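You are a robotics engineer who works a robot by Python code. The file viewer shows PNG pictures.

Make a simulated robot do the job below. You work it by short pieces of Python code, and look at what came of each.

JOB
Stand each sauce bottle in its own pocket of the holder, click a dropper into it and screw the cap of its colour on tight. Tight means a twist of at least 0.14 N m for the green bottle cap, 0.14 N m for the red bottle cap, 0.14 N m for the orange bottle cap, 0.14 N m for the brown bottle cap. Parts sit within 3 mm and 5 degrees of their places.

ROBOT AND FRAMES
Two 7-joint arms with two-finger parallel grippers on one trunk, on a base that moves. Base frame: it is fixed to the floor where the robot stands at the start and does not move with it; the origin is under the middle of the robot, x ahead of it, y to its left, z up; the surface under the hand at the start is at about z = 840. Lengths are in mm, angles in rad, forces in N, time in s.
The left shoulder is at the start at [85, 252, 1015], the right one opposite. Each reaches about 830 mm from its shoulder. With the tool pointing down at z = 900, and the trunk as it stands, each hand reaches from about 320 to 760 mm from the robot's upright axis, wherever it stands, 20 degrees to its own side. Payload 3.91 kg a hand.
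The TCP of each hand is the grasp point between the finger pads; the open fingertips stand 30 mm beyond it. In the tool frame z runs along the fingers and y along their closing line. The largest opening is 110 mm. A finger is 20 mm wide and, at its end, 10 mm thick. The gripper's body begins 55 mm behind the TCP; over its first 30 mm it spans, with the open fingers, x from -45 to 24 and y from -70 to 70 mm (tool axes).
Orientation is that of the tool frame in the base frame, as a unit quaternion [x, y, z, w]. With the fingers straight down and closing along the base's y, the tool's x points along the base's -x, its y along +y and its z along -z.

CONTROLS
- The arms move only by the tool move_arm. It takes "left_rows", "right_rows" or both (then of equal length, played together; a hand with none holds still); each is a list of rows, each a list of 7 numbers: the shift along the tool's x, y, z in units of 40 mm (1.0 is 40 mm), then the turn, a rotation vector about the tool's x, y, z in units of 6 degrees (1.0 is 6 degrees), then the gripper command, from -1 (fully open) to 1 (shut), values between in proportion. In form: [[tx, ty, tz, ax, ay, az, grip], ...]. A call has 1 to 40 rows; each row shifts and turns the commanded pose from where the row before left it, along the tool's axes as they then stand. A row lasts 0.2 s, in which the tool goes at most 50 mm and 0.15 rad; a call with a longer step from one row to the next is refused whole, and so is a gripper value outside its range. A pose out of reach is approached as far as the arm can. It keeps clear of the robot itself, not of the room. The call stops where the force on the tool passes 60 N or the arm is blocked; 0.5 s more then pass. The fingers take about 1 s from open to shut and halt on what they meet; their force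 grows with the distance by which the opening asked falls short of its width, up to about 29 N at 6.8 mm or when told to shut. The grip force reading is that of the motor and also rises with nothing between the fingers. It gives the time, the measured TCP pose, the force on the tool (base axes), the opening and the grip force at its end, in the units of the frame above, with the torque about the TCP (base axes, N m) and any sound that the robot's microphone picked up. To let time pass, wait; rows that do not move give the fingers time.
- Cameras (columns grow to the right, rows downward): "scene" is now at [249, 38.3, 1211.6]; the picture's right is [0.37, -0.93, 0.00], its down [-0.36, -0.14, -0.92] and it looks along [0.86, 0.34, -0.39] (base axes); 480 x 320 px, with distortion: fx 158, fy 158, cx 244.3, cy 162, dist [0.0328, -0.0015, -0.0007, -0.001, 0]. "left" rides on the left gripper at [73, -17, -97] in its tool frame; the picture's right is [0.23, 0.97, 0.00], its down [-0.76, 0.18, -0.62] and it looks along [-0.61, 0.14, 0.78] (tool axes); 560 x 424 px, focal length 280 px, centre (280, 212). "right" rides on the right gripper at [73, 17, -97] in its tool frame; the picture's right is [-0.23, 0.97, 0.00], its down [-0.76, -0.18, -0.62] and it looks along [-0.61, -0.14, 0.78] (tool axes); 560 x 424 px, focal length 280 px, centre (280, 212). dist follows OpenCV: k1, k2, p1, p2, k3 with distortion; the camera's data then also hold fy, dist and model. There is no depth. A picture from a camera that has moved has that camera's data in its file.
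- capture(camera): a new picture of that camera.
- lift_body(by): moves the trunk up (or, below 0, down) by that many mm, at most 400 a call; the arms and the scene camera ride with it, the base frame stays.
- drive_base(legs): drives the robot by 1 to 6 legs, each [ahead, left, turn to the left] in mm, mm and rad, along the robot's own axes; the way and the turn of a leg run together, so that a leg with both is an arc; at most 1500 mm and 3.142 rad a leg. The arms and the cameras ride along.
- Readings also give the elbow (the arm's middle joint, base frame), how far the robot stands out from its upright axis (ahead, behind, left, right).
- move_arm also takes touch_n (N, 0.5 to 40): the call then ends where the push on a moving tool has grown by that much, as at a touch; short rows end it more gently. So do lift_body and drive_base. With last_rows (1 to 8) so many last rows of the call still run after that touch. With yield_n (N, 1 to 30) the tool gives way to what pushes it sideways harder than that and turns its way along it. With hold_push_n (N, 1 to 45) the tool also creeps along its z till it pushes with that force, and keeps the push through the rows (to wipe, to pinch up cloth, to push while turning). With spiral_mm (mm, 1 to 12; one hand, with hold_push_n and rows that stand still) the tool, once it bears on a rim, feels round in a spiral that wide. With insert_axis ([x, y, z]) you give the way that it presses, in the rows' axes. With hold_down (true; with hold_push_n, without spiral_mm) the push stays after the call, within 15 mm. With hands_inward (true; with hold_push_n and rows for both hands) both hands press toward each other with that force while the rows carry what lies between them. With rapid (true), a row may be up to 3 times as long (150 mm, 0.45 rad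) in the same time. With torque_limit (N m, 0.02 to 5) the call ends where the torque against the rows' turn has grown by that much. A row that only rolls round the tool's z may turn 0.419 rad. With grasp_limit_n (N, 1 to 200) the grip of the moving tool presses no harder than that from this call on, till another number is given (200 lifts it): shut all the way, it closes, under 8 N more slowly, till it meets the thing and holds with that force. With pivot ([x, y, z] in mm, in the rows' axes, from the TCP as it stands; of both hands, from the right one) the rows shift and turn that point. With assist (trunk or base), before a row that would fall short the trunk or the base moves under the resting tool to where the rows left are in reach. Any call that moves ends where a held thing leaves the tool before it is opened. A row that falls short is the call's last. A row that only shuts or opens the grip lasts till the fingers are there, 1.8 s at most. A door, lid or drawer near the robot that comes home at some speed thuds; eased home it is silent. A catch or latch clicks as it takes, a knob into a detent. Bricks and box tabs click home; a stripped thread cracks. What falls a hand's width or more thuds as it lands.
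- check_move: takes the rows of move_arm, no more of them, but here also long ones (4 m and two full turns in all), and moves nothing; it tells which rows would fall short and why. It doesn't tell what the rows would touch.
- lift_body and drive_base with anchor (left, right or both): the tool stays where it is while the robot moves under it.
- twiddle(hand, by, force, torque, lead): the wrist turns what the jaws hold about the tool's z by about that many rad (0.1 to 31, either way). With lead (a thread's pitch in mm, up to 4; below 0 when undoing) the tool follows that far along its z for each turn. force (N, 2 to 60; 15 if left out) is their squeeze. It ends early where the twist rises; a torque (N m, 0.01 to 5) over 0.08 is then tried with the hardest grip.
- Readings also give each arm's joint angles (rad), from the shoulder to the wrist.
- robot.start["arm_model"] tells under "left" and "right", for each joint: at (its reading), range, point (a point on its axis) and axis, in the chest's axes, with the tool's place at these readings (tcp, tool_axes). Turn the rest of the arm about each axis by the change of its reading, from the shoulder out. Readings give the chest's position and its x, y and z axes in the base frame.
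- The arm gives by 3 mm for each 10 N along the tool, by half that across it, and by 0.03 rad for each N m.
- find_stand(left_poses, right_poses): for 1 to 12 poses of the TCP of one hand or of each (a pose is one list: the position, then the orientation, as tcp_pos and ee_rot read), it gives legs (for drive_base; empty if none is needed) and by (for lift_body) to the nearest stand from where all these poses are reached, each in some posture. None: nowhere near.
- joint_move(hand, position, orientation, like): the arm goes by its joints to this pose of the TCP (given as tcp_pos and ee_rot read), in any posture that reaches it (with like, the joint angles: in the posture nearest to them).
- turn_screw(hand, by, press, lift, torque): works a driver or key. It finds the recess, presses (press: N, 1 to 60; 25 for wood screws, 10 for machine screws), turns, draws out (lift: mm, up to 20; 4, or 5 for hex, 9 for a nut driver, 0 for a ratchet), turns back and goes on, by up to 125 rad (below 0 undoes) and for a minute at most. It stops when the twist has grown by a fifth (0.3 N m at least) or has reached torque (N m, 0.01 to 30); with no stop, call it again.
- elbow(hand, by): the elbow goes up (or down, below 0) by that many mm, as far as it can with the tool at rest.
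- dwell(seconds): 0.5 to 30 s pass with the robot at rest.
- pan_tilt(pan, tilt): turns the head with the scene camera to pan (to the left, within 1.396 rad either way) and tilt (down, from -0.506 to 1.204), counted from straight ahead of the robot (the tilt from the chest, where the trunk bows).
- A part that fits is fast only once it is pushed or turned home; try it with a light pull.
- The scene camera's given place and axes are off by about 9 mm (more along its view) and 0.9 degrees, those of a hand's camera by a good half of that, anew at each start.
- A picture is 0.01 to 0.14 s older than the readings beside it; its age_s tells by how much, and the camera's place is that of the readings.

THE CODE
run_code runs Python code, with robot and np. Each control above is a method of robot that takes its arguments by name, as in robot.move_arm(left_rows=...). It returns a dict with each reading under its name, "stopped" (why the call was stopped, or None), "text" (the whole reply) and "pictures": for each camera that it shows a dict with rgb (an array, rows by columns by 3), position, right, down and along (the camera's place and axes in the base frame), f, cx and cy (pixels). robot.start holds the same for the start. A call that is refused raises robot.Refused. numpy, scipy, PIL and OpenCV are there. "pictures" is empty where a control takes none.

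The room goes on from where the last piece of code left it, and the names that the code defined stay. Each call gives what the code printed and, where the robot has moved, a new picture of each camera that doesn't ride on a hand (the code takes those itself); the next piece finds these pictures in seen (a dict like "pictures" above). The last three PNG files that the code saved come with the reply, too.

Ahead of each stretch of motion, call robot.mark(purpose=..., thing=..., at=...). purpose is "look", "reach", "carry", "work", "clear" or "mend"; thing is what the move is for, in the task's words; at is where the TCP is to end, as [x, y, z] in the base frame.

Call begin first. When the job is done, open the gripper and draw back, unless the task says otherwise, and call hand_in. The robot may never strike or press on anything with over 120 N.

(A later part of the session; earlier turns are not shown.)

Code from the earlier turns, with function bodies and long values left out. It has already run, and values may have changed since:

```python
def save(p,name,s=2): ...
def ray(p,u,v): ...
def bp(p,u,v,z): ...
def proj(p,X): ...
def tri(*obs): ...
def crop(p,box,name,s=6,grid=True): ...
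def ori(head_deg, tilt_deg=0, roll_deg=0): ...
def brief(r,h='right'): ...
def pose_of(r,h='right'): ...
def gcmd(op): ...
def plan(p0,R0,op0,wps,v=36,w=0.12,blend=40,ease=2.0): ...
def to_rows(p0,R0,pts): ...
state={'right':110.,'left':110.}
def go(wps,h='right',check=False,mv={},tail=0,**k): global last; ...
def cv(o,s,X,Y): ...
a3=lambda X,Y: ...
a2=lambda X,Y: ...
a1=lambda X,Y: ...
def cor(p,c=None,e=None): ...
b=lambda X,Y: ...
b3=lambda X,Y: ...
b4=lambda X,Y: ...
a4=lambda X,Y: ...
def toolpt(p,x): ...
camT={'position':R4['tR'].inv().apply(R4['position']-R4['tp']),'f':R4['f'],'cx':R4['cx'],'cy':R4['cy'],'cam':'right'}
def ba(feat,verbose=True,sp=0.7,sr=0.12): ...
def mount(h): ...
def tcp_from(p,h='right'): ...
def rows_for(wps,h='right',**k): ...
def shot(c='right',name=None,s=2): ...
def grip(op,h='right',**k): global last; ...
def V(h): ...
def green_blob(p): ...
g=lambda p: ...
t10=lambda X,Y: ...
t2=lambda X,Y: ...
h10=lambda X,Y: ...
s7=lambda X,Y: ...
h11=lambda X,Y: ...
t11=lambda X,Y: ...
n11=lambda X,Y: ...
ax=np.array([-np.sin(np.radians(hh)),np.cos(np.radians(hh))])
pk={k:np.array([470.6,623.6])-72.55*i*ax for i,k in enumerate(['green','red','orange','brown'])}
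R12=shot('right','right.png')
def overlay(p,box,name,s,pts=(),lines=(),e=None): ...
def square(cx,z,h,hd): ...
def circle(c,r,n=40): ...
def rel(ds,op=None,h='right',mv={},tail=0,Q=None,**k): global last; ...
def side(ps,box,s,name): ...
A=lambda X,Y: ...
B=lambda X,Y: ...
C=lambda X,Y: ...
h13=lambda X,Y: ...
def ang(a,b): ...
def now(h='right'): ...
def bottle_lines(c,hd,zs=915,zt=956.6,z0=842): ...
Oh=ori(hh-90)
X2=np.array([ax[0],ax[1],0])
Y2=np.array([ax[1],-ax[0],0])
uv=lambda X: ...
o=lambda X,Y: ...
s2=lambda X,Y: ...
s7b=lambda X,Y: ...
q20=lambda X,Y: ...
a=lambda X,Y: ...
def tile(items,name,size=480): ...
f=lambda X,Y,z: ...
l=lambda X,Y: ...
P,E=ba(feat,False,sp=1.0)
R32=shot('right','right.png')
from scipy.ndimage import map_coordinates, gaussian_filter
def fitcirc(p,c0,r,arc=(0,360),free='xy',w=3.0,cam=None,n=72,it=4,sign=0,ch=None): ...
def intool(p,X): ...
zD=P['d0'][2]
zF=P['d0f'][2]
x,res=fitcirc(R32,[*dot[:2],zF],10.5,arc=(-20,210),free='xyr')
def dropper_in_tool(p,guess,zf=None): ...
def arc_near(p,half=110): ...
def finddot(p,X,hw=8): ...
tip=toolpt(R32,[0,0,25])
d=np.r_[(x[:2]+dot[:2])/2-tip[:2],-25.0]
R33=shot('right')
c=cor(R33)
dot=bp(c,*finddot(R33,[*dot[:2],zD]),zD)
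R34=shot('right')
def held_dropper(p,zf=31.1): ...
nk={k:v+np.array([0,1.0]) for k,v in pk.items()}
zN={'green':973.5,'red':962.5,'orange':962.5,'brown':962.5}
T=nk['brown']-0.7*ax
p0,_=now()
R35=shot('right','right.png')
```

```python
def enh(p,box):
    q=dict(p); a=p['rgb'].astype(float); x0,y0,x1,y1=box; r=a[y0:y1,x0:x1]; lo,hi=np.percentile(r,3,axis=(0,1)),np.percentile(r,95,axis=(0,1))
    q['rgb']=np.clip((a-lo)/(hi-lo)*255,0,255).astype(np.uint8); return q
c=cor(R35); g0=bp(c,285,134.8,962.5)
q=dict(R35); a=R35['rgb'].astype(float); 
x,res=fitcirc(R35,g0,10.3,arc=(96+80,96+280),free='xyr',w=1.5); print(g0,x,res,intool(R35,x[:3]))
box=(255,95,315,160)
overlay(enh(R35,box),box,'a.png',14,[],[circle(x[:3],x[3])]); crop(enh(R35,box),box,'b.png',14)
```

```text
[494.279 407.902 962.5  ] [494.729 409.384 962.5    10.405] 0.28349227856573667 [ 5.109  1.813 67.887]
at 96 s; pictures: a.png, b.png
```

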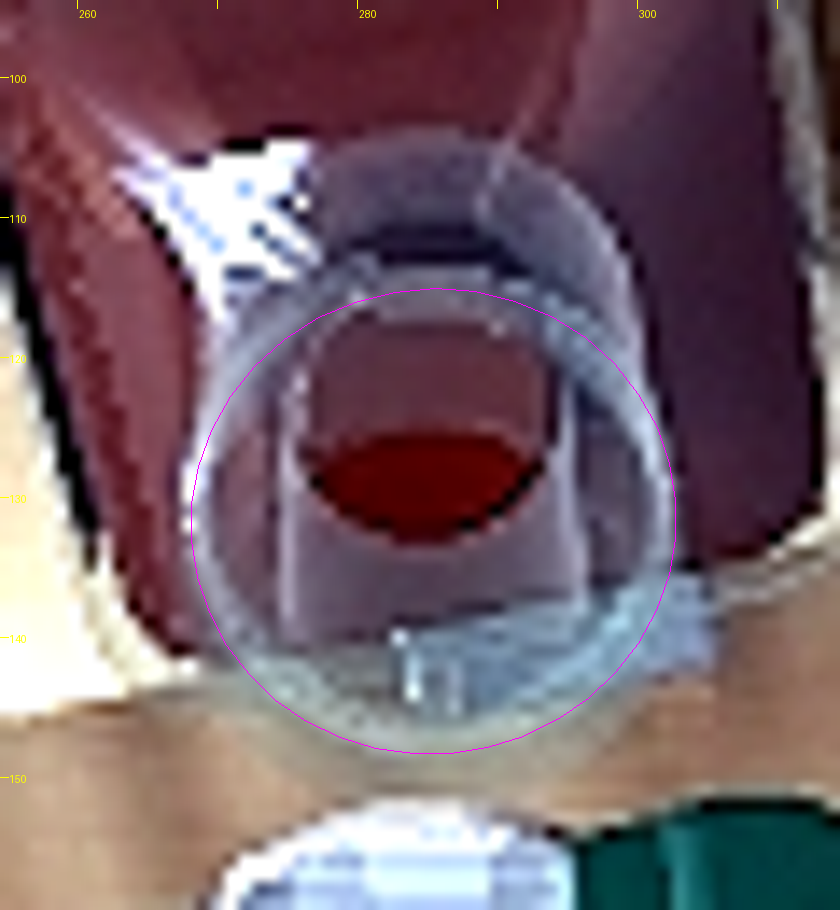

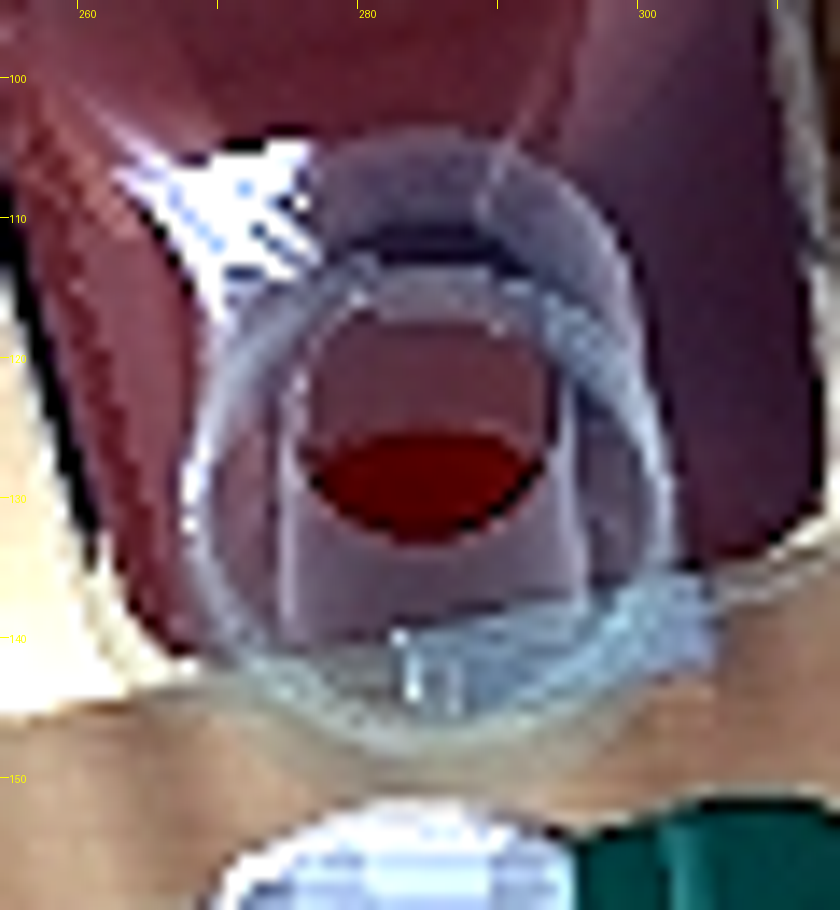

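```python
d=3.6*X2+1.0*Y2
robot.mark(purpose='carry',thing='dropper',at=[493,408,996])
rel([d+[0,0,-12],d+[0,0,-38]],v=4,ease=1,blend=4,mv=dict(touch_n=4))
R36=shot('right'); print(R36['tp'])
box=(245,105,325,205); crop(enh(R36,box),box,'a.png',10)
```

```text
t 98.4 stopped stopped in row 9 (right hand): the force on the tool changed by as much as was asked; the commanded pose now lies on the row's line, as far along as the tool got | right tcp [493.5, 409.1, 1002.7] rot [0.672, 0.74, 0.0, -0.002] F [1.0, -0.2, 0.3] T [-0.01, 0.01, -0.01] open 11.6 gf 29.0
   joints [2.41, 1.229, -1.801, 1.962, -1.415, 1.627, -0.827] elbow [269.5, 199.6, 1169.7] base [5.9, 732.8, 0.112] chest [53.5, 734.8, 1136.8]
   >> right joints allow a turn about the tool's z of: [3.84, -2.094]
   >> stopped in row 9 (right hand): the force on the tool changed by as much as was asked; the commanded pose now lies on the row's line, as far along as the tool got
[ 493.272  409.161 1002.951]
at 98 s; pictures: scene, a.png
```

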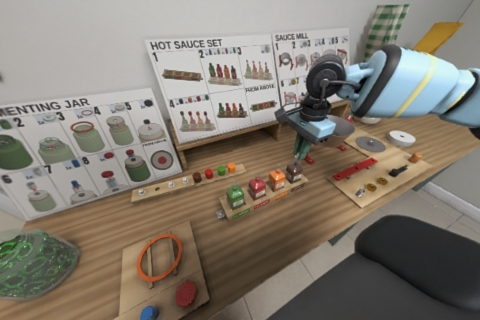

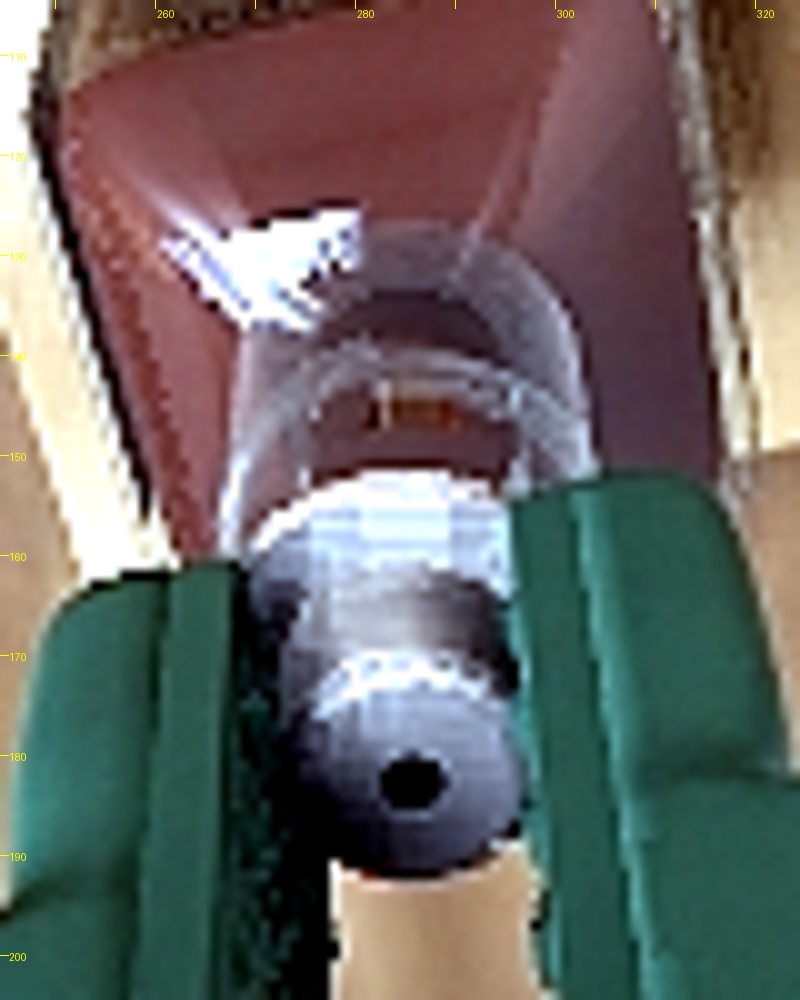

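```python
for p,zt,pts in [(R35,1029.3,[(285,113.3),(267.4,130.5),(302.6,130.5),(284,103.3)]),(R36,1002.8,[(285,139.2),(266.2,158),(304,151),(285,126.2)])]:
    c=cor(p); dz=p['tp'][2]-zt
    print([ (intool(p,bp(c,*q,z+dz))).round(1).tolist() for q,z in zip(pts,[955.5,955.5,955.5,937])])
def thread_fit(p,zt,g):
    dz=p['tp'][2]-zt; a0=arc_near(p,85); x,res=fitcirc(p,[g[0],g[1],955.5+dz],10.9,arc=a0,free='xy',w=1.5,sign=-1); return x,res,intool(p,x[:3])
print(thread_fit(R35,1029.3,g0)); x=thread_fit(R36,1002.8,toolpt(R36,[0,0,45])); print(x)
overlay(enh(R36,box),box,'a.png',10,[],[circle(x[0][:3],10.9)])
```

```text
[[14.3, 3.6, 73.8], [6.3, -9.3, 73.8], [1.4, 12.0, 73.8], [14.3, 3.3, 92.3]]
[[10.1, 2.3, 47.3], [1.6, -10.3, 47.3], [1.1, 10.9, 47.3], [9.7, 2.5, 65.8]]
(array([494.383, 407.895, 956.571,  10.9  ]), 0.1569069279773807, array([ 3.641,  1.329, 73.811]))
(array([493.681, 408.617, 955.651,  10.9  ]), 0.2182180842562349, array([-0.745,  0.371, 47.298]))
at 98 s; pictures: a.png
```

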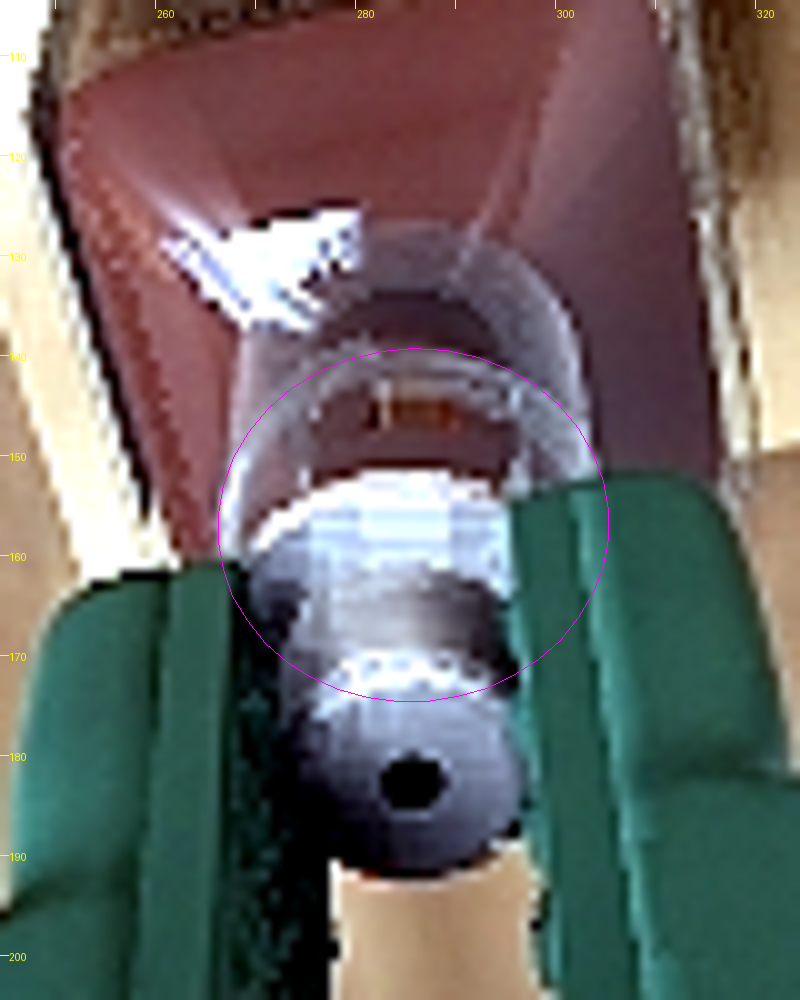

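```python
robot.mark(purpose='work',thing='dropper',at=[493.5,408,995])
rel([-1.0*X2],v=4,ease=1)
r=robot.move_arm(right_rows=[[0,0,0,0,0,0,1]]*8,hold_push_n=25,spiral_mm=2.5); last=r; brief(r)
R37=shot('right'); print(R37['tp']); side([enh(R36,box),enh(R37,box)],box,9,'a.png')
```

```text
t 98.9 stopped None | right tcp [493.3, 409.3, 1001.8] rot [0.672, 0.74, 0.0, -0.002] F [0.8, -0.6, 0.5] T [-0.01, 0.0, 0.03] open 11.6 gf 29.0
   joints [2.41, 1.229, -1.799, 1.958, -1.417, 1.627, -0.833] elbow [264.7, 201.8, 1170.2] base [5.9, 732.8, 0.112] chest [53.6, 734.9, 1136.8]
   >> right joints allow a turn about the tool's z of: [3.84, -2.094]
t 101.3 stopped stopped in row 8 (right hand): it sank and bears again, or is held from two sides; the commanded pose is now the measured one | right tcp [493.5, 408.8, 996.4] rot [0.669, 0.743, 0.0, 0.005] F [-1.3, -1.0, 2.5] T [0.04, 0.09, 0.01] open 11.6 gf 28.5
   joints [2.391, 1.232, -1.794, 1.97, -1.442, 1.616, -0.833] elbow [267.2, 200.6, 1168.7] base [5.9, 732.8, 0.112] chest [53.3, 734.9, 1136.7]
   >> right joints allow a turn about the tool's z of: [3.84, -2.094]
   >> the right tool went since the first touch: [0.4, -0.1, -0.7]
   >> heard: snap
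   >> stopped in row 8 (right hand): it sank and bears again, or is held from two sides; the commanded pose is now the measured one
[494.821 407.506 997.403]
at 101 s; pictures: scene, a.png
```

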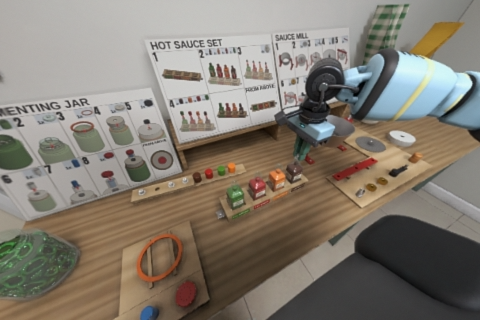

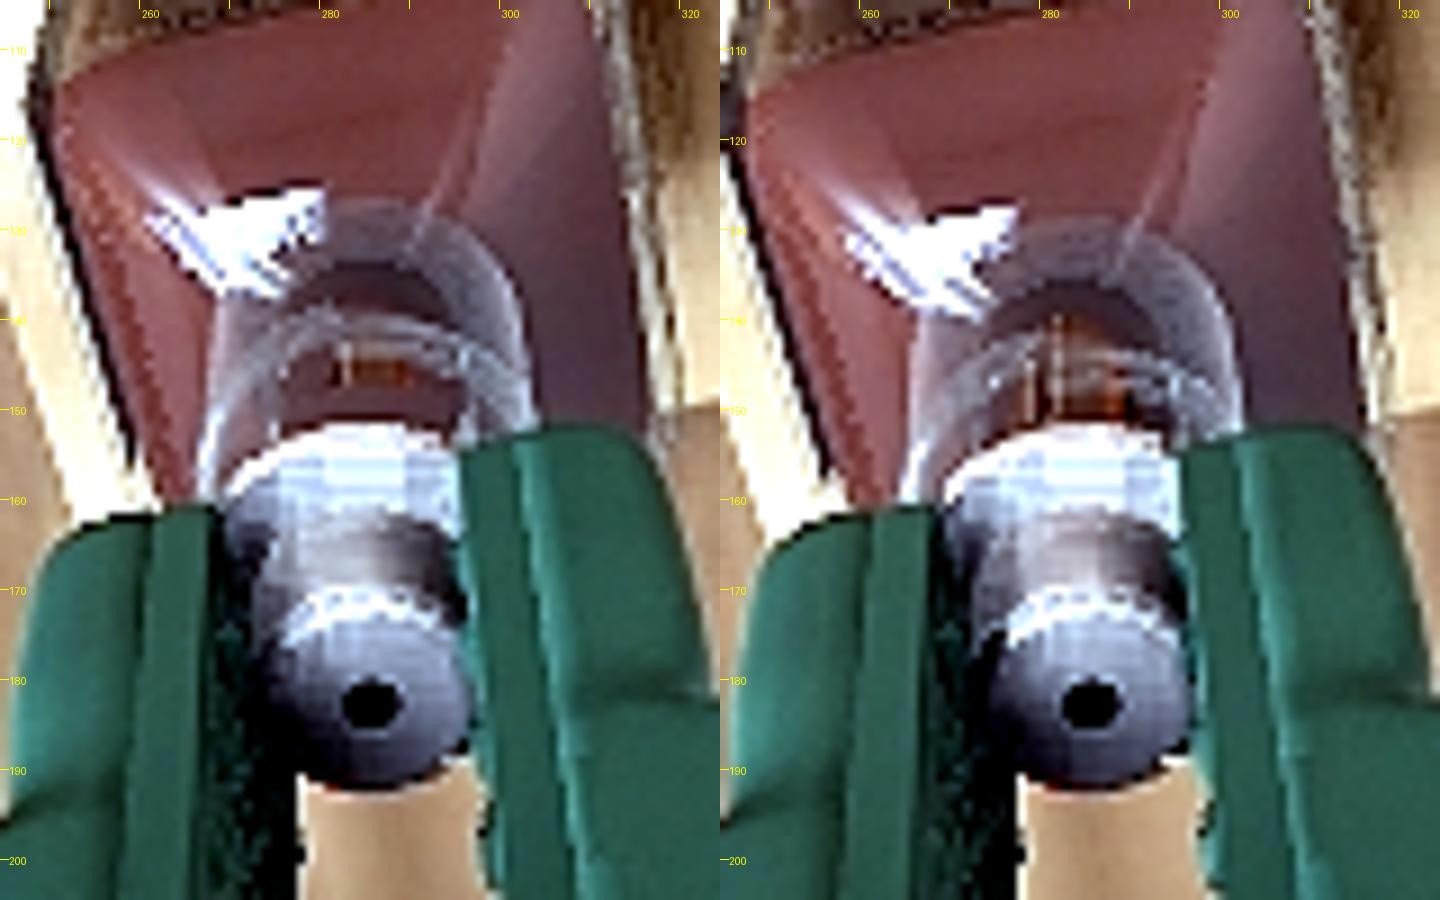

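```python
robot.mark(purpose='work',thing='dropper',at=[493.5,408,1001])
rel([[0,0,4.5]],v=3,ease=1,tail=2)
R38=shot('right'); print(R38['tp']); box2=(225,50,335,205); side([R37,R38],box2,7,'a.png')
```

```text
t 102.4 stopped None | right tcp [493.4, 407.7, 998.4] rot [0.669, 0.743, 0.0, 0.004] F [-0.3, -0.2, -2.0] T [0.03, 0.08, 0.01] open 11.6 gf 28.8
   joints [2.393, 1.232, -1.791, 1.969, -1.438, 1.623, -0.834] elbow [267.2, 200.6, 1168.7] base [5.9, 732.8, 0.112] chest [53.6, 734.8, 1136.8]
   >> right joints allow a turn about the tool's z of: [3.84, -2.094]
[494.243 408.528 998.861]
at 102 s; pictures: scene, a.png
```

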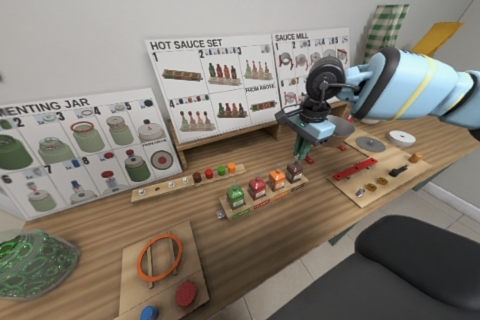

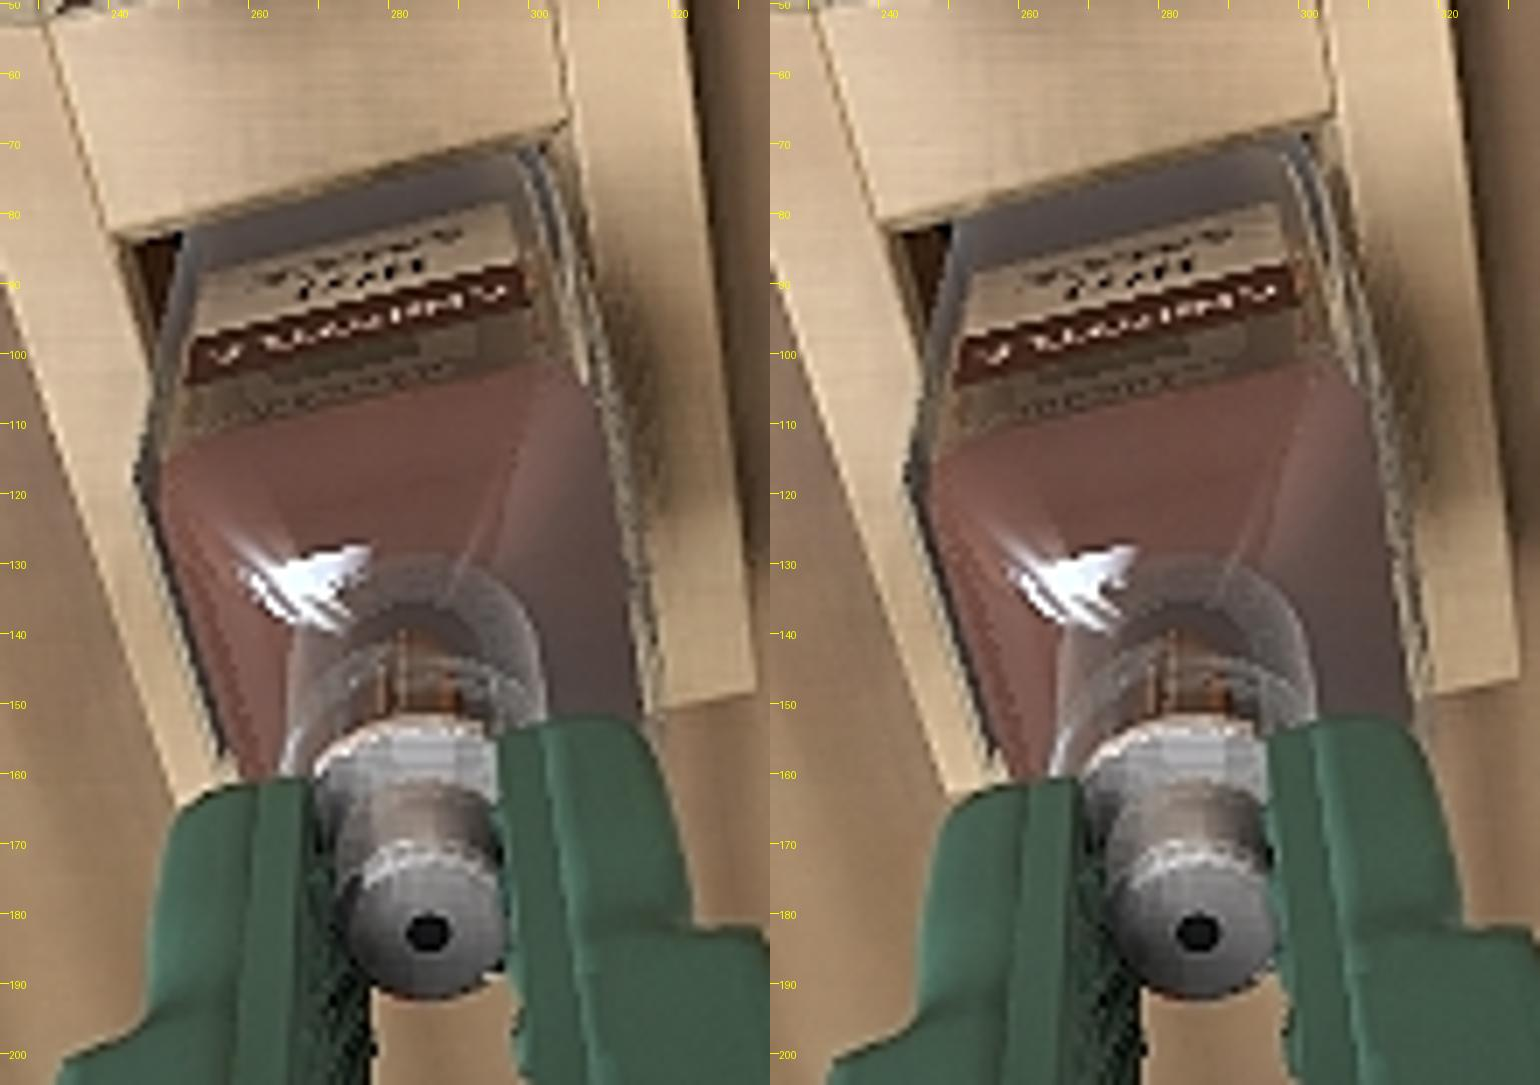

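```python
robot.mark(purpose='work',thing='dropper',at=[493.5,408,996])
rel([[0,0,-3.5]],v=3,ease=1)
robot.mark(purpose='clear',thing='dropper',at=[493.5,408,1045])
r=robot.move_arm(right_rows=[[0,0,0,0,0,0,gcmd(24)],[0,0,-8/40,0,0,0,gcmd(24)],[0,0,-22/40,0,0,0,gcmd(24)],[0,0,-15/40,0,0,0,gcmd(24)]]); last=r; state['right']=24; brief(r)
R39=shot('right','right.png')
robot.mark(purpose='reach',thing='dropper',at=[565,555,1041])
r=robot.drive_base(legs=[[30,60,0.17]]); last=r; brief(r)
R40=shot('right','a.png')
```

```text
t 103.3 stopped None | right tcp [494.6, 408.6, 996.5] rot [0.669, 0.743, 0.0, 0.004] F [-1.5, 1.0, 0.8] T [0.01, 0.11, 0.01] open 11.6 gf 28.7
   joints [2.386, 1.232, -1.791, 1.969, -1.442, 1.618, -0.834] elbow [267.2, 200.6, 1168.7] base [5.9, 732.8, 0.112] chest [53.3, 735.0, 1136.9]
   >> right joints allow a turn about the tool's z of: [3.84, -2.094]
t 104.8 stopped None | right tcp [494.0, 407.2, 1039.6] rot [0.669, 0.743, 0.0, 0.004] F [0.7, 0.9, 0.0] T [0.03, -0.04, -0.03] open 23.9 gf 0.1
   joints [2.442, 1.218, -1.728, 1.936, -1.381, 1.719, -0.841] elbow [266.5, 203.2, 1176.8] base [5.9, 732.8, 0.112] chest [53.6, 734.9, 1136.8]
   >> right joints allow a turn about the tool's z of: [3.84, -2.094]
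t 106.5 stopped None | right tcp [560.1, 555.6, 1041.3] rot [0.603, 0.797, 0.001, 0.005] F [0.2, 0.4, -0.4] T [-0.03, 0.02, 0.05] open 23.9 gf 0.0
   joints [2.442, 1.218, -1.728, 1.936, -1.381, 1.719, -0.841] elbow [372.6, 317.8, 1176.4] base [26.1, 792.7, 0.282] chest [69.9, 805.8, 1137.3]
at 107 s; pictures: scene, right.png, a.png
```

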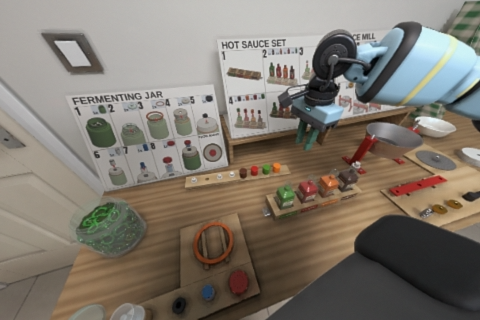

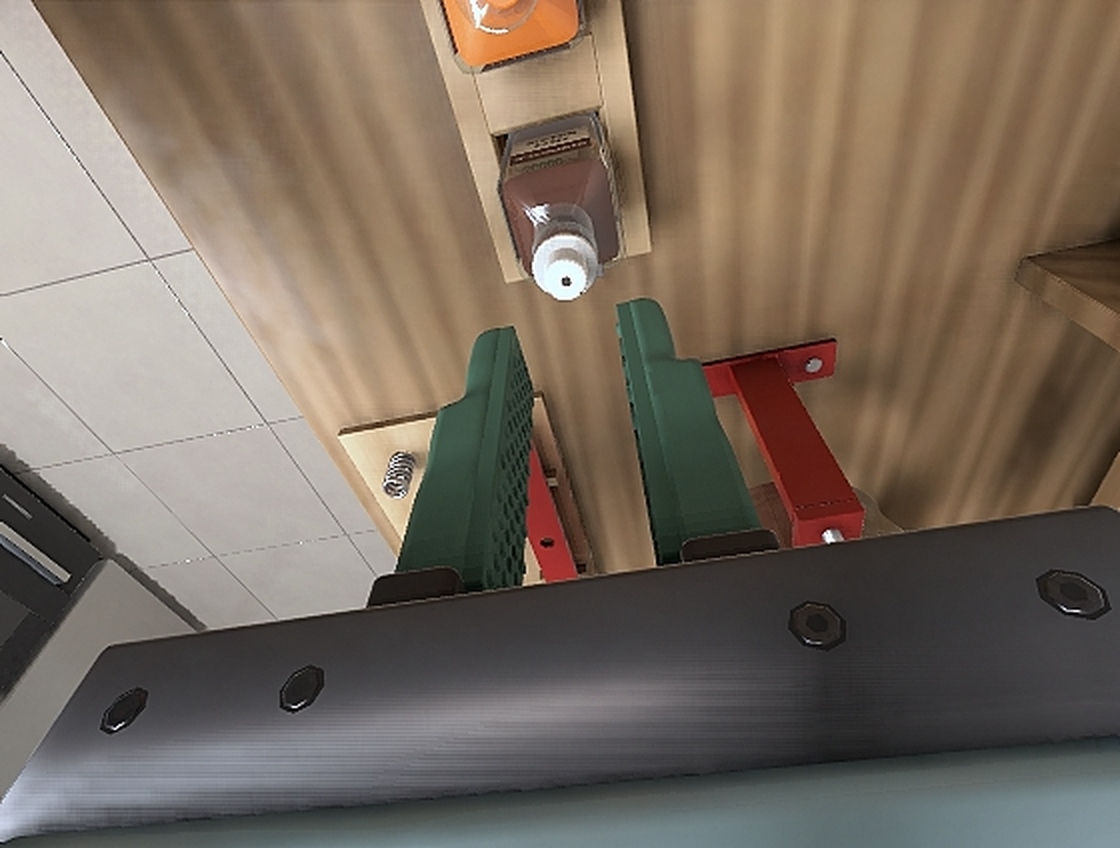

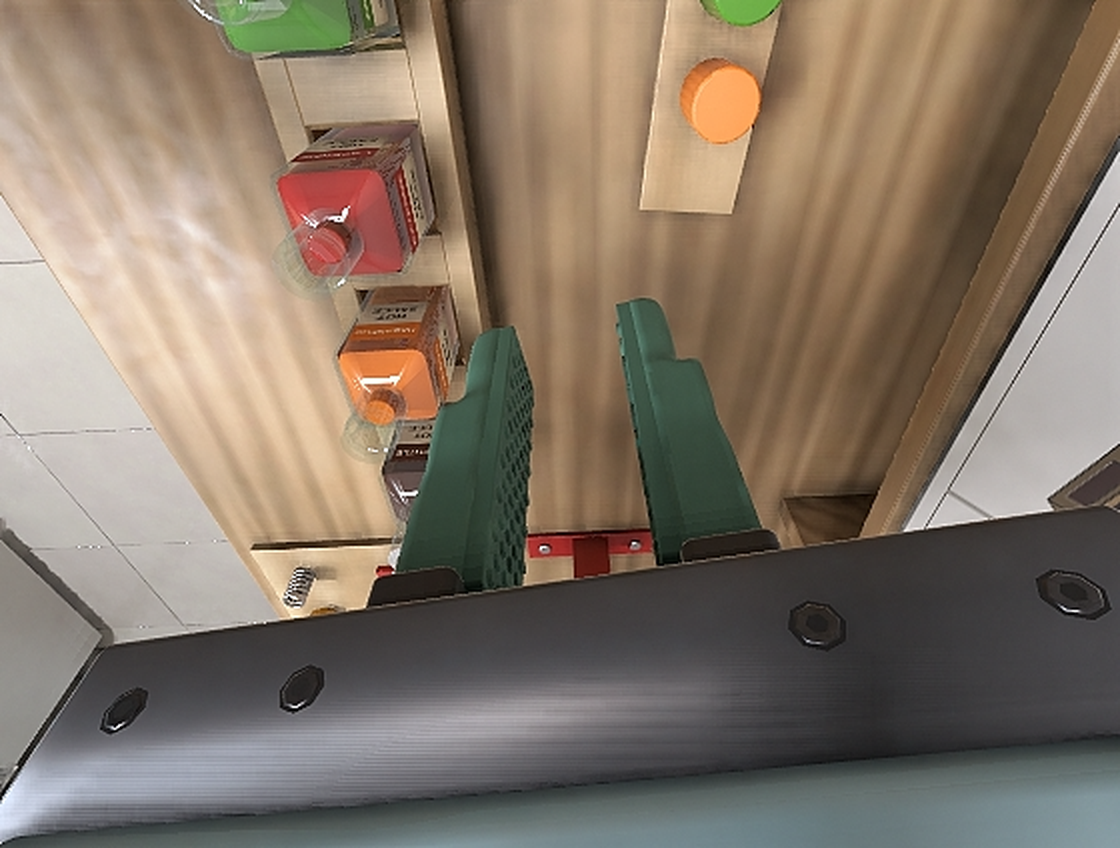

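```python
Of=ori(6); D1=np.array([628.3,761.8])
wp=[([*(D1-[22,15]),1010],Of,22),([*D1,955],Of,21),([*D1,912],Of,21)]
go(wp+[([*D1,885],Of,21),([628,894,930],Of,21),([628,894,885],Of,21),([470,624,1040],Of,21),([470,624,1000],Of,21)],check=True)
robot.mark(purpose='reach',thing='dropper',at=[*map(float,D1),885])
go(wp,v=28,tail=2,blend=25)
R41=shot('right','right.png'); print(R41['tp'])
```

```text
34 rows: every row is in reach
t 110.6 stopped None | right tcp [627.4, 762.2, 909.8] rot [-0.053, 0.999, -0.003, -0.002] F [-0.2, 0.5, 0.1] T [0.02, -0.01, -0.01] open 21.8 gf 0.1
   joints [2.115, 0.602, -1.749, 1.503, -1.508, 1.438, -2.072] elbow [479.3, 493.4, 1139.0] base [26.1, 792.9, 0.282] chest [70.5, 806.0, 1136.3]
   >> right joints allow a turn about the tool's z of: [5.061, -0.873]
[626.726 762.131 909.104]
at 111 s; pictures: scene, right.png
```

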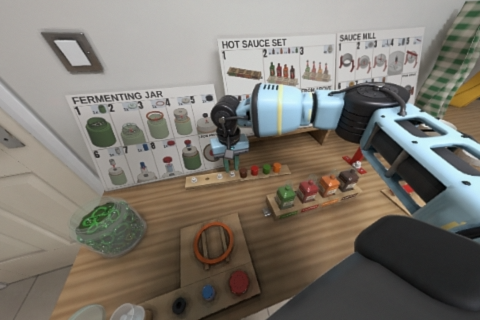

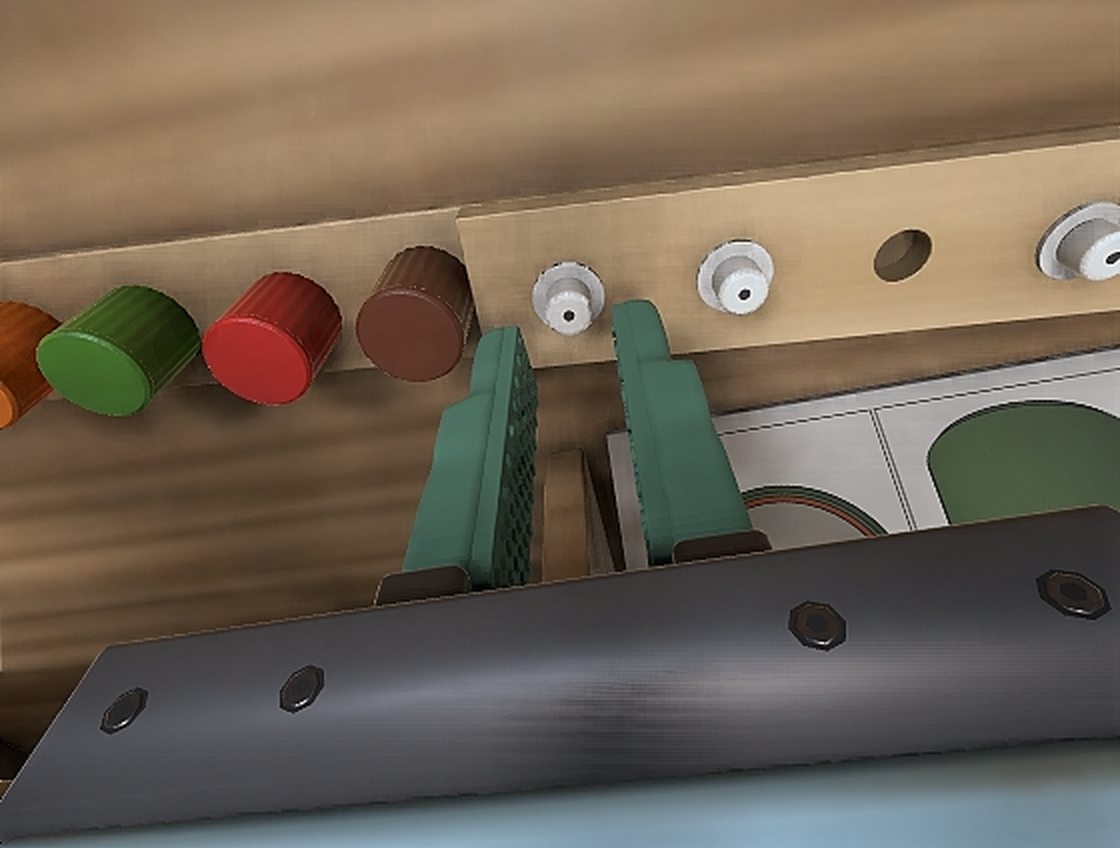

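```python
c=cor(R41)
u1=finddot(R41,bp(c,284.3,157.5,zD)); u2=finddot(R41,bp(c,372,147,zD)); print(u1,u2)
print('d1 tri',tri((c,*u1),(cor(R12),*cv((456,-9),10,319,120))))
dot=bp(c,*u1,zD); D2=bp(c,*u2,zD); D3=bp(c,556.5,129,zD); print(dot,D2,D3)
x,res=fitcirc(R41,[*dot[:2],zF],10.3,arc=arc_near(R41),free='xyr'); print(x,res,intool(R41,x[:3]))
xx,res=fitcirc(R41,[*D2[:2],zF],10.3,arc=arc_near(R41),free='xyr'); print(xx,res)
for k in ('capG','capR','capB'):
    y,res=fitcirc(R41,P[k]+[-1,0,0],13.6,arc=(-150,80),free='xyr',w=4); print(k,y,res,P[k])
overlay(R41,(245,110,405,190),'a.png',8,[dot,D2],[circle(x[:3],x[3]),circle(dot,6.5),circle(xx[:3],xx[3])])
```

```text
(np.float64(284.13081166272656), np.float64(157.47333858681375)) (np.float64(371.951837196156), np.float64(146.8087054833239))
d1 tri (array([626.753, 761.438, 865.101]), [1.4, 1.4])
[625.435 761.577 864.586] [624.753 808.569 864.586] [625.987 900.839 864.586]
[625.353 761.425 854.067  10.326] 0.10348878383772982 [ 1.161 -0.33  55.046]
[624.725 808.512 854.067  10.362] 0.09614623837239478
capG [623.617 628.98  873.619  13.317] 0.19011607451064338 [625.214 629.539 873.619]
capR [625.112 675.575 873.224  13.478] 0.18449934307446464 [626.609 675.907 873.224]
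capB [621.652 720.264 874.32   13.895] 0.10470468171706951 [623.49  718.296 874.32 ]
at 111 s; pictures: a.png
```

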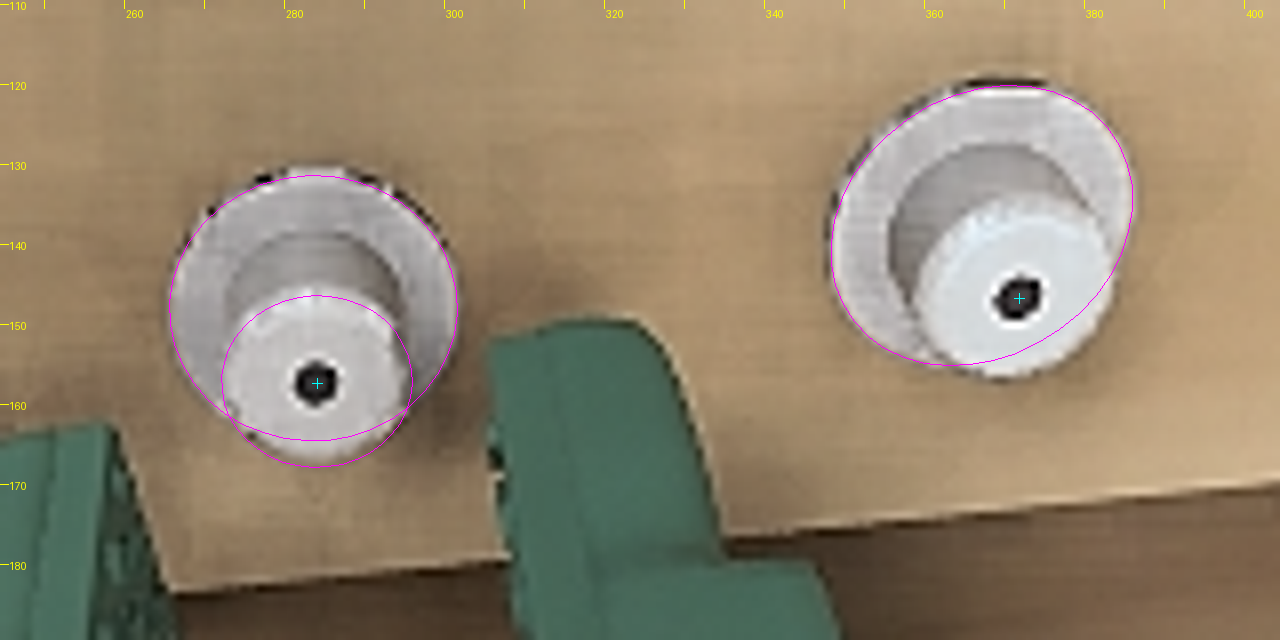

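```python
def take_dropper(p,x,depth,name='a.png'):
    tip=toolpt(p,[0,0,25]); d=np.r_[x[:2]-tip[:2],-depth]; print('move',d)
    rel([d*[1,1,0.4],d],v=8,ease=1,blend=4,tail=1)
    q=shot('right'); f=held_dropper(q); print('before',f[2],f[3])
    dy=f[2][1]; dx=f[2][0]-0.3
    if abs(dy)>1.2 or abs(dx)>2.0:
        print('off centre'); side([R33,q],(245,130,325,215),9,name); return q,None
    grip(0); q2=shot('right'); side([q,q2],(245,130,325,215),9,name); print('held',held_dropper(q2)[2:], finddot(q2,toolpt(q2,[0,0,20.6])),finddot(R34,toolpt(R34,[0,0,20.6])))
    return q,q2
print('d0 ref',held_dropper(R33))
R42,R43=take_dropper(R41,(x[:3]+dot)/2,23.8)
```

```text
d0 ref (array([-0.692, -0.016, 32.149, 10.4  ]), 0.17970010532613742, array([-0.188,  0.098, 31.1  , 10.4  ]), 0.14350610595278335)
move [ -1.218  -0.513 -23.8  ]
t 111.7 stopped None | right tcp [626.3, 761.0, 885.2] rot [-0.053, 0.999, -0.003, -0.002] F [-0.1, 0.3, 0.4] T [0.0, -0.05, -0.03] open 21.8 gf 0.0
   joints [2.077, 0.602, -1.759, 1.501, -1.538, 1.403, -2.068] elbow [483.4, 491.6, 1128.2] base [26.1, 792.9, 0.282] chest [70.7, 806.0, 1136.3]
   >> right joints allow a turn about the tool's z of: [5.061, -0.873]
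before [-0.121  0.232 31.1   10.4  ] 0.19182303781634724
t 112.3 stopped None | right tcp [626.3, 761.0, 885.3] rot [-0.053, 0.999, -0.003, -0.002] F [-0.7, -0.3, 0.2] T [-0.02, -0.01, 0.04] open 18.7 gf 28.6
   joints [2.077, 0.602, -1.759, 1.501, -1.538, 1.403, -2.066] elbow [483.4, 491.6, 1128.2] base [26.1, 792.9, 0.282] chest [70.6, 806.0, 1136.3]
   >> right joints allow a turn about the tool's z of: [5.061, -0.873]
held (array([-0.173, -0.15 , 31.1  , 10.4  ]), 0.25605856203256516) (np.float64(285.4783000643915), np.float64(183.56535737282678)) (np.float64(286.0893970893971), np.float64(182.95530145530145))
at 112 s; pictures: scene, a.png
```

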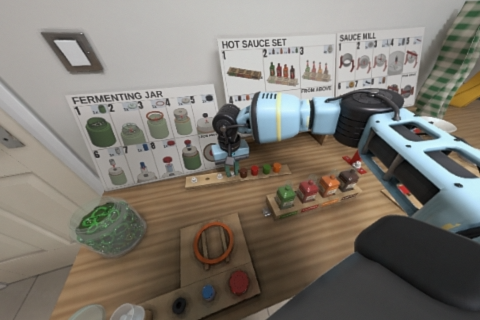

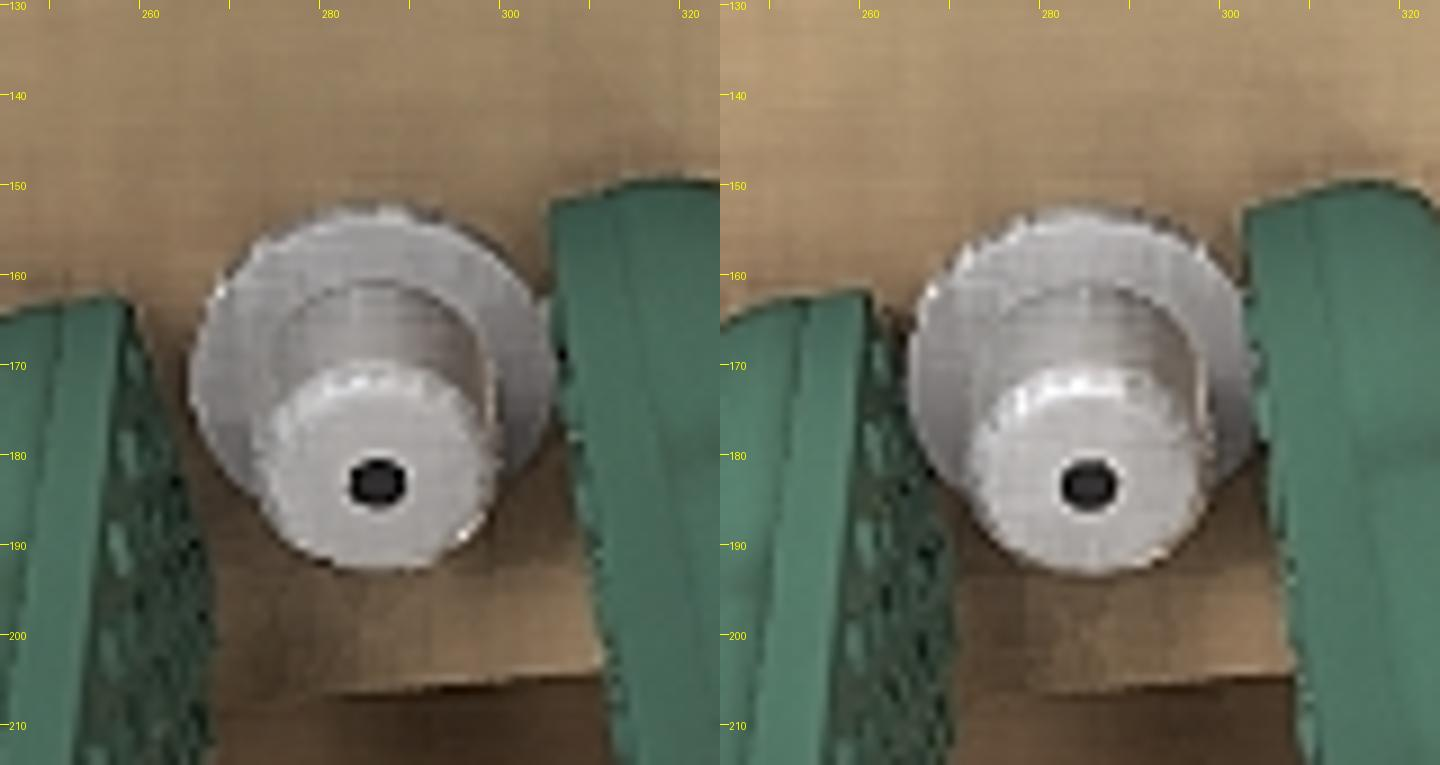

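```python
robot.mark(purpose='mend',thing='dropper',at=[626,761,887])
r=robot.move_arm(right_rows=[[0,0,0,0,0,0,gcmd(23)],[0,0,-2.2/40,0,0,0,gcmd(23)],[0,0,0,0,0,0,gcmd(22)],[0,0,0,0,0,0,1]]); last=r; state['right']=0; brief(r)
R43=shot('right'); side([R34,R43],(245,130,325,215),9,'a.png'); print(R43['tp'],finddot(R43,toolpt(R43,[0,0,22.6])))
```

```text
t 114.0 stopped None | right tcp [625.4, 761.9, 889.2] rot [-0.053, 0.999, -0.003, -0.002] F [-0.4, 0.3, 0.6] T [0.05, -0.04, 0.03] open 11.4 gf 28.9
   joints [2.08, 0.602, -1.758, 1.503, -1.536, 1.407, -2.066] elbow [484.9, 493.2, 1130.0] base [26.1, 792.9, 0.282] chest [70.6, 806.0, 1136.3]
   >> right joints allow a turn about the tool's z of: [5.061, -0.873]
[625.02  762.326 889.576] (np.float64(285.5363482671175), np.float64(181.0363482671175))
at 114 s; pictures: scene, a.png
```

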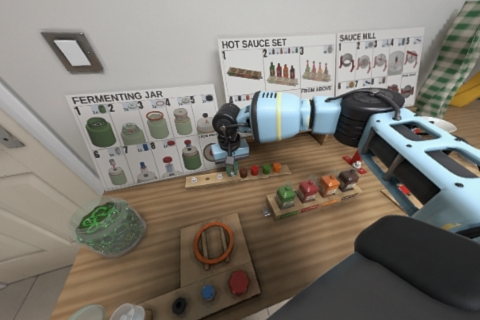

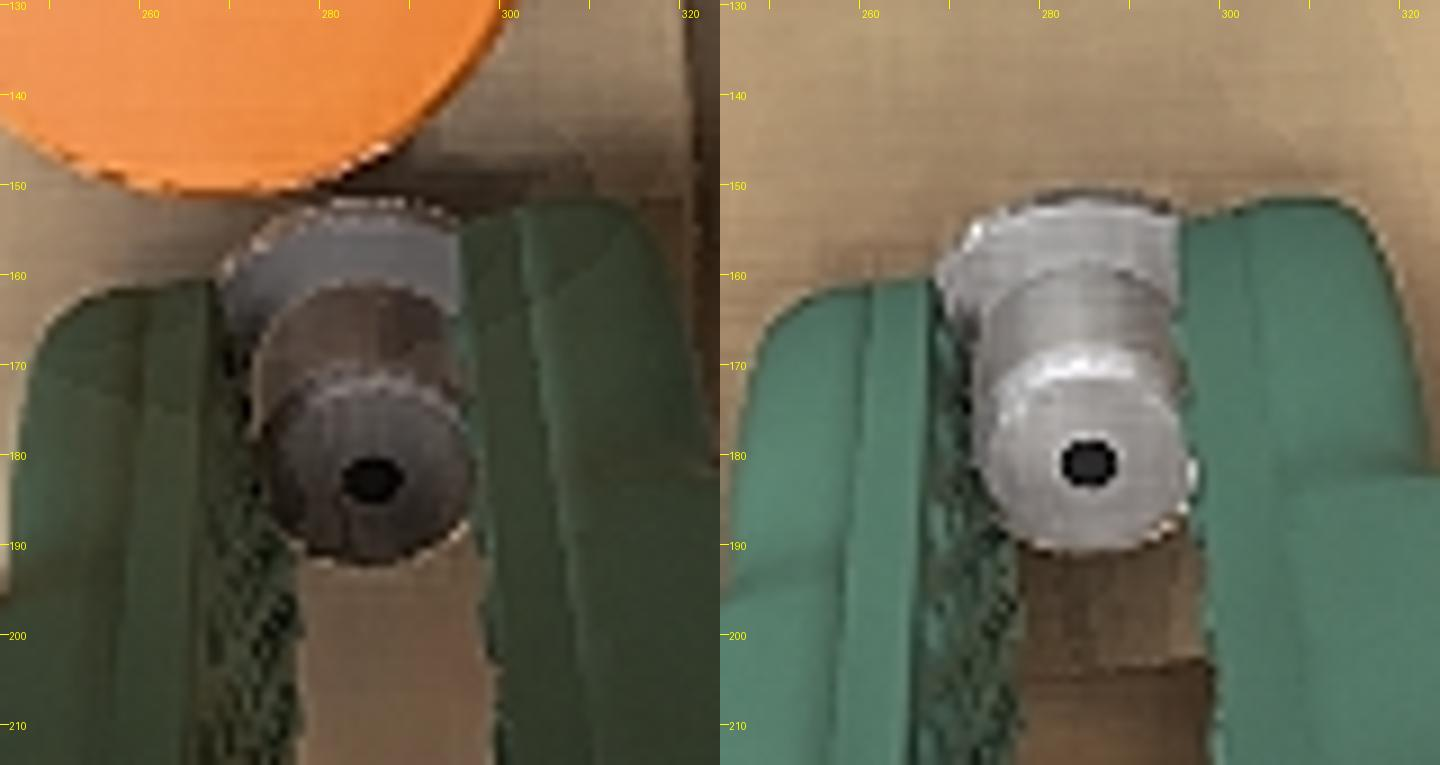

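```python
def held_xy(p,z):
    u=finddot(p,toolpt(p,[0,0,z])); o_,d_=ray(cor(camT),*u); return o_+d_*(z-o_[2])/d_[2]
print(held_xy(R34,20.6),held_xy(R43,21.8),held_xy(R33,20.6))
On=ori(-10); T=nk['orange']+[0.8,0]; p0,_=now()
robot.mark(purpose='carry',thing='dropper',at=[*map(float,T),997])
go([([p0[0],p0[1],925],Of,0),([600,700,1030],Of,0),([*T,1050],On,0),([*T,1028],On,0)],v=30,ease=2.5,tail=2,blend=30)
R44=shot('right','right.png'); print(R44['tp'],T)
def zavg(p): return (p['tp'][2]+last['right_tcp_pos'][2])/2
def neck_fit(p,k,g=None,name='a.png',zt=None):
    zt=zavg(p) if zt is None else zt; dz=p['tp'][2]-zt; g=nk[k] if g is None else g
    best=None
    for ox in (-2,0,2):
        for oy in (-2,0,2):
            x,res=fitcirc(p,[g[0]+ox,g[1]+oy,zN[k]-7+dz],10.9,arc=arc_near(p,85),free='xy',w=2,sign=-1)
            if best is None or res<best[1]: best=(x,res)
    x,res=best; u,v=proj(cor(p),[x[:3]])[0]; box=(int(u)-35,int(v)-40,int(u)+35,int(v)+40)
    overlay(enh(p,box),box,name,11,[],[circle(x[:3],10.9),circle(x[:3]+[0,0,7],10.2)[20:]])
    print('neck',x[:3],res,'tool',intool(p,x[:3])); return x[:3]
n=neck_fit(R44,'orange')
```

```text
[ 0.085  0.145 20.6  ] [ 0.453 -0.025 21.8  ] [-1.027 -0.016 20.6  ]
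t 117.9 stopped None | right tcp [485.6, 479.4, 1026.0] rot [0.09, 0.996, 0.002, 0.003] F [-0.4, 0.2, -0.1] T [0.0, 0.0, -0.02] open 11.4 gf 28.8
   joints [2.335, 1.56, -1.566, 2.18, -1.401, 1.801, -2.039] elbow [281.1, 261.7, 1138.9] base [26.1, 792.9, 0.282] chest [69.1, 806.5, 1138.7]
   >> right joints allow a turn about the tool's z of: [4.887, -0.873]
[ 485.198  479.495 1025.622] [485.937 480.23 ]
neck [485.082 480.454 955.311] 0.18350613044162095 tool [ 0.581  0.559 70.313]
at 118 s; pictures: scene, right.png, a.png
```

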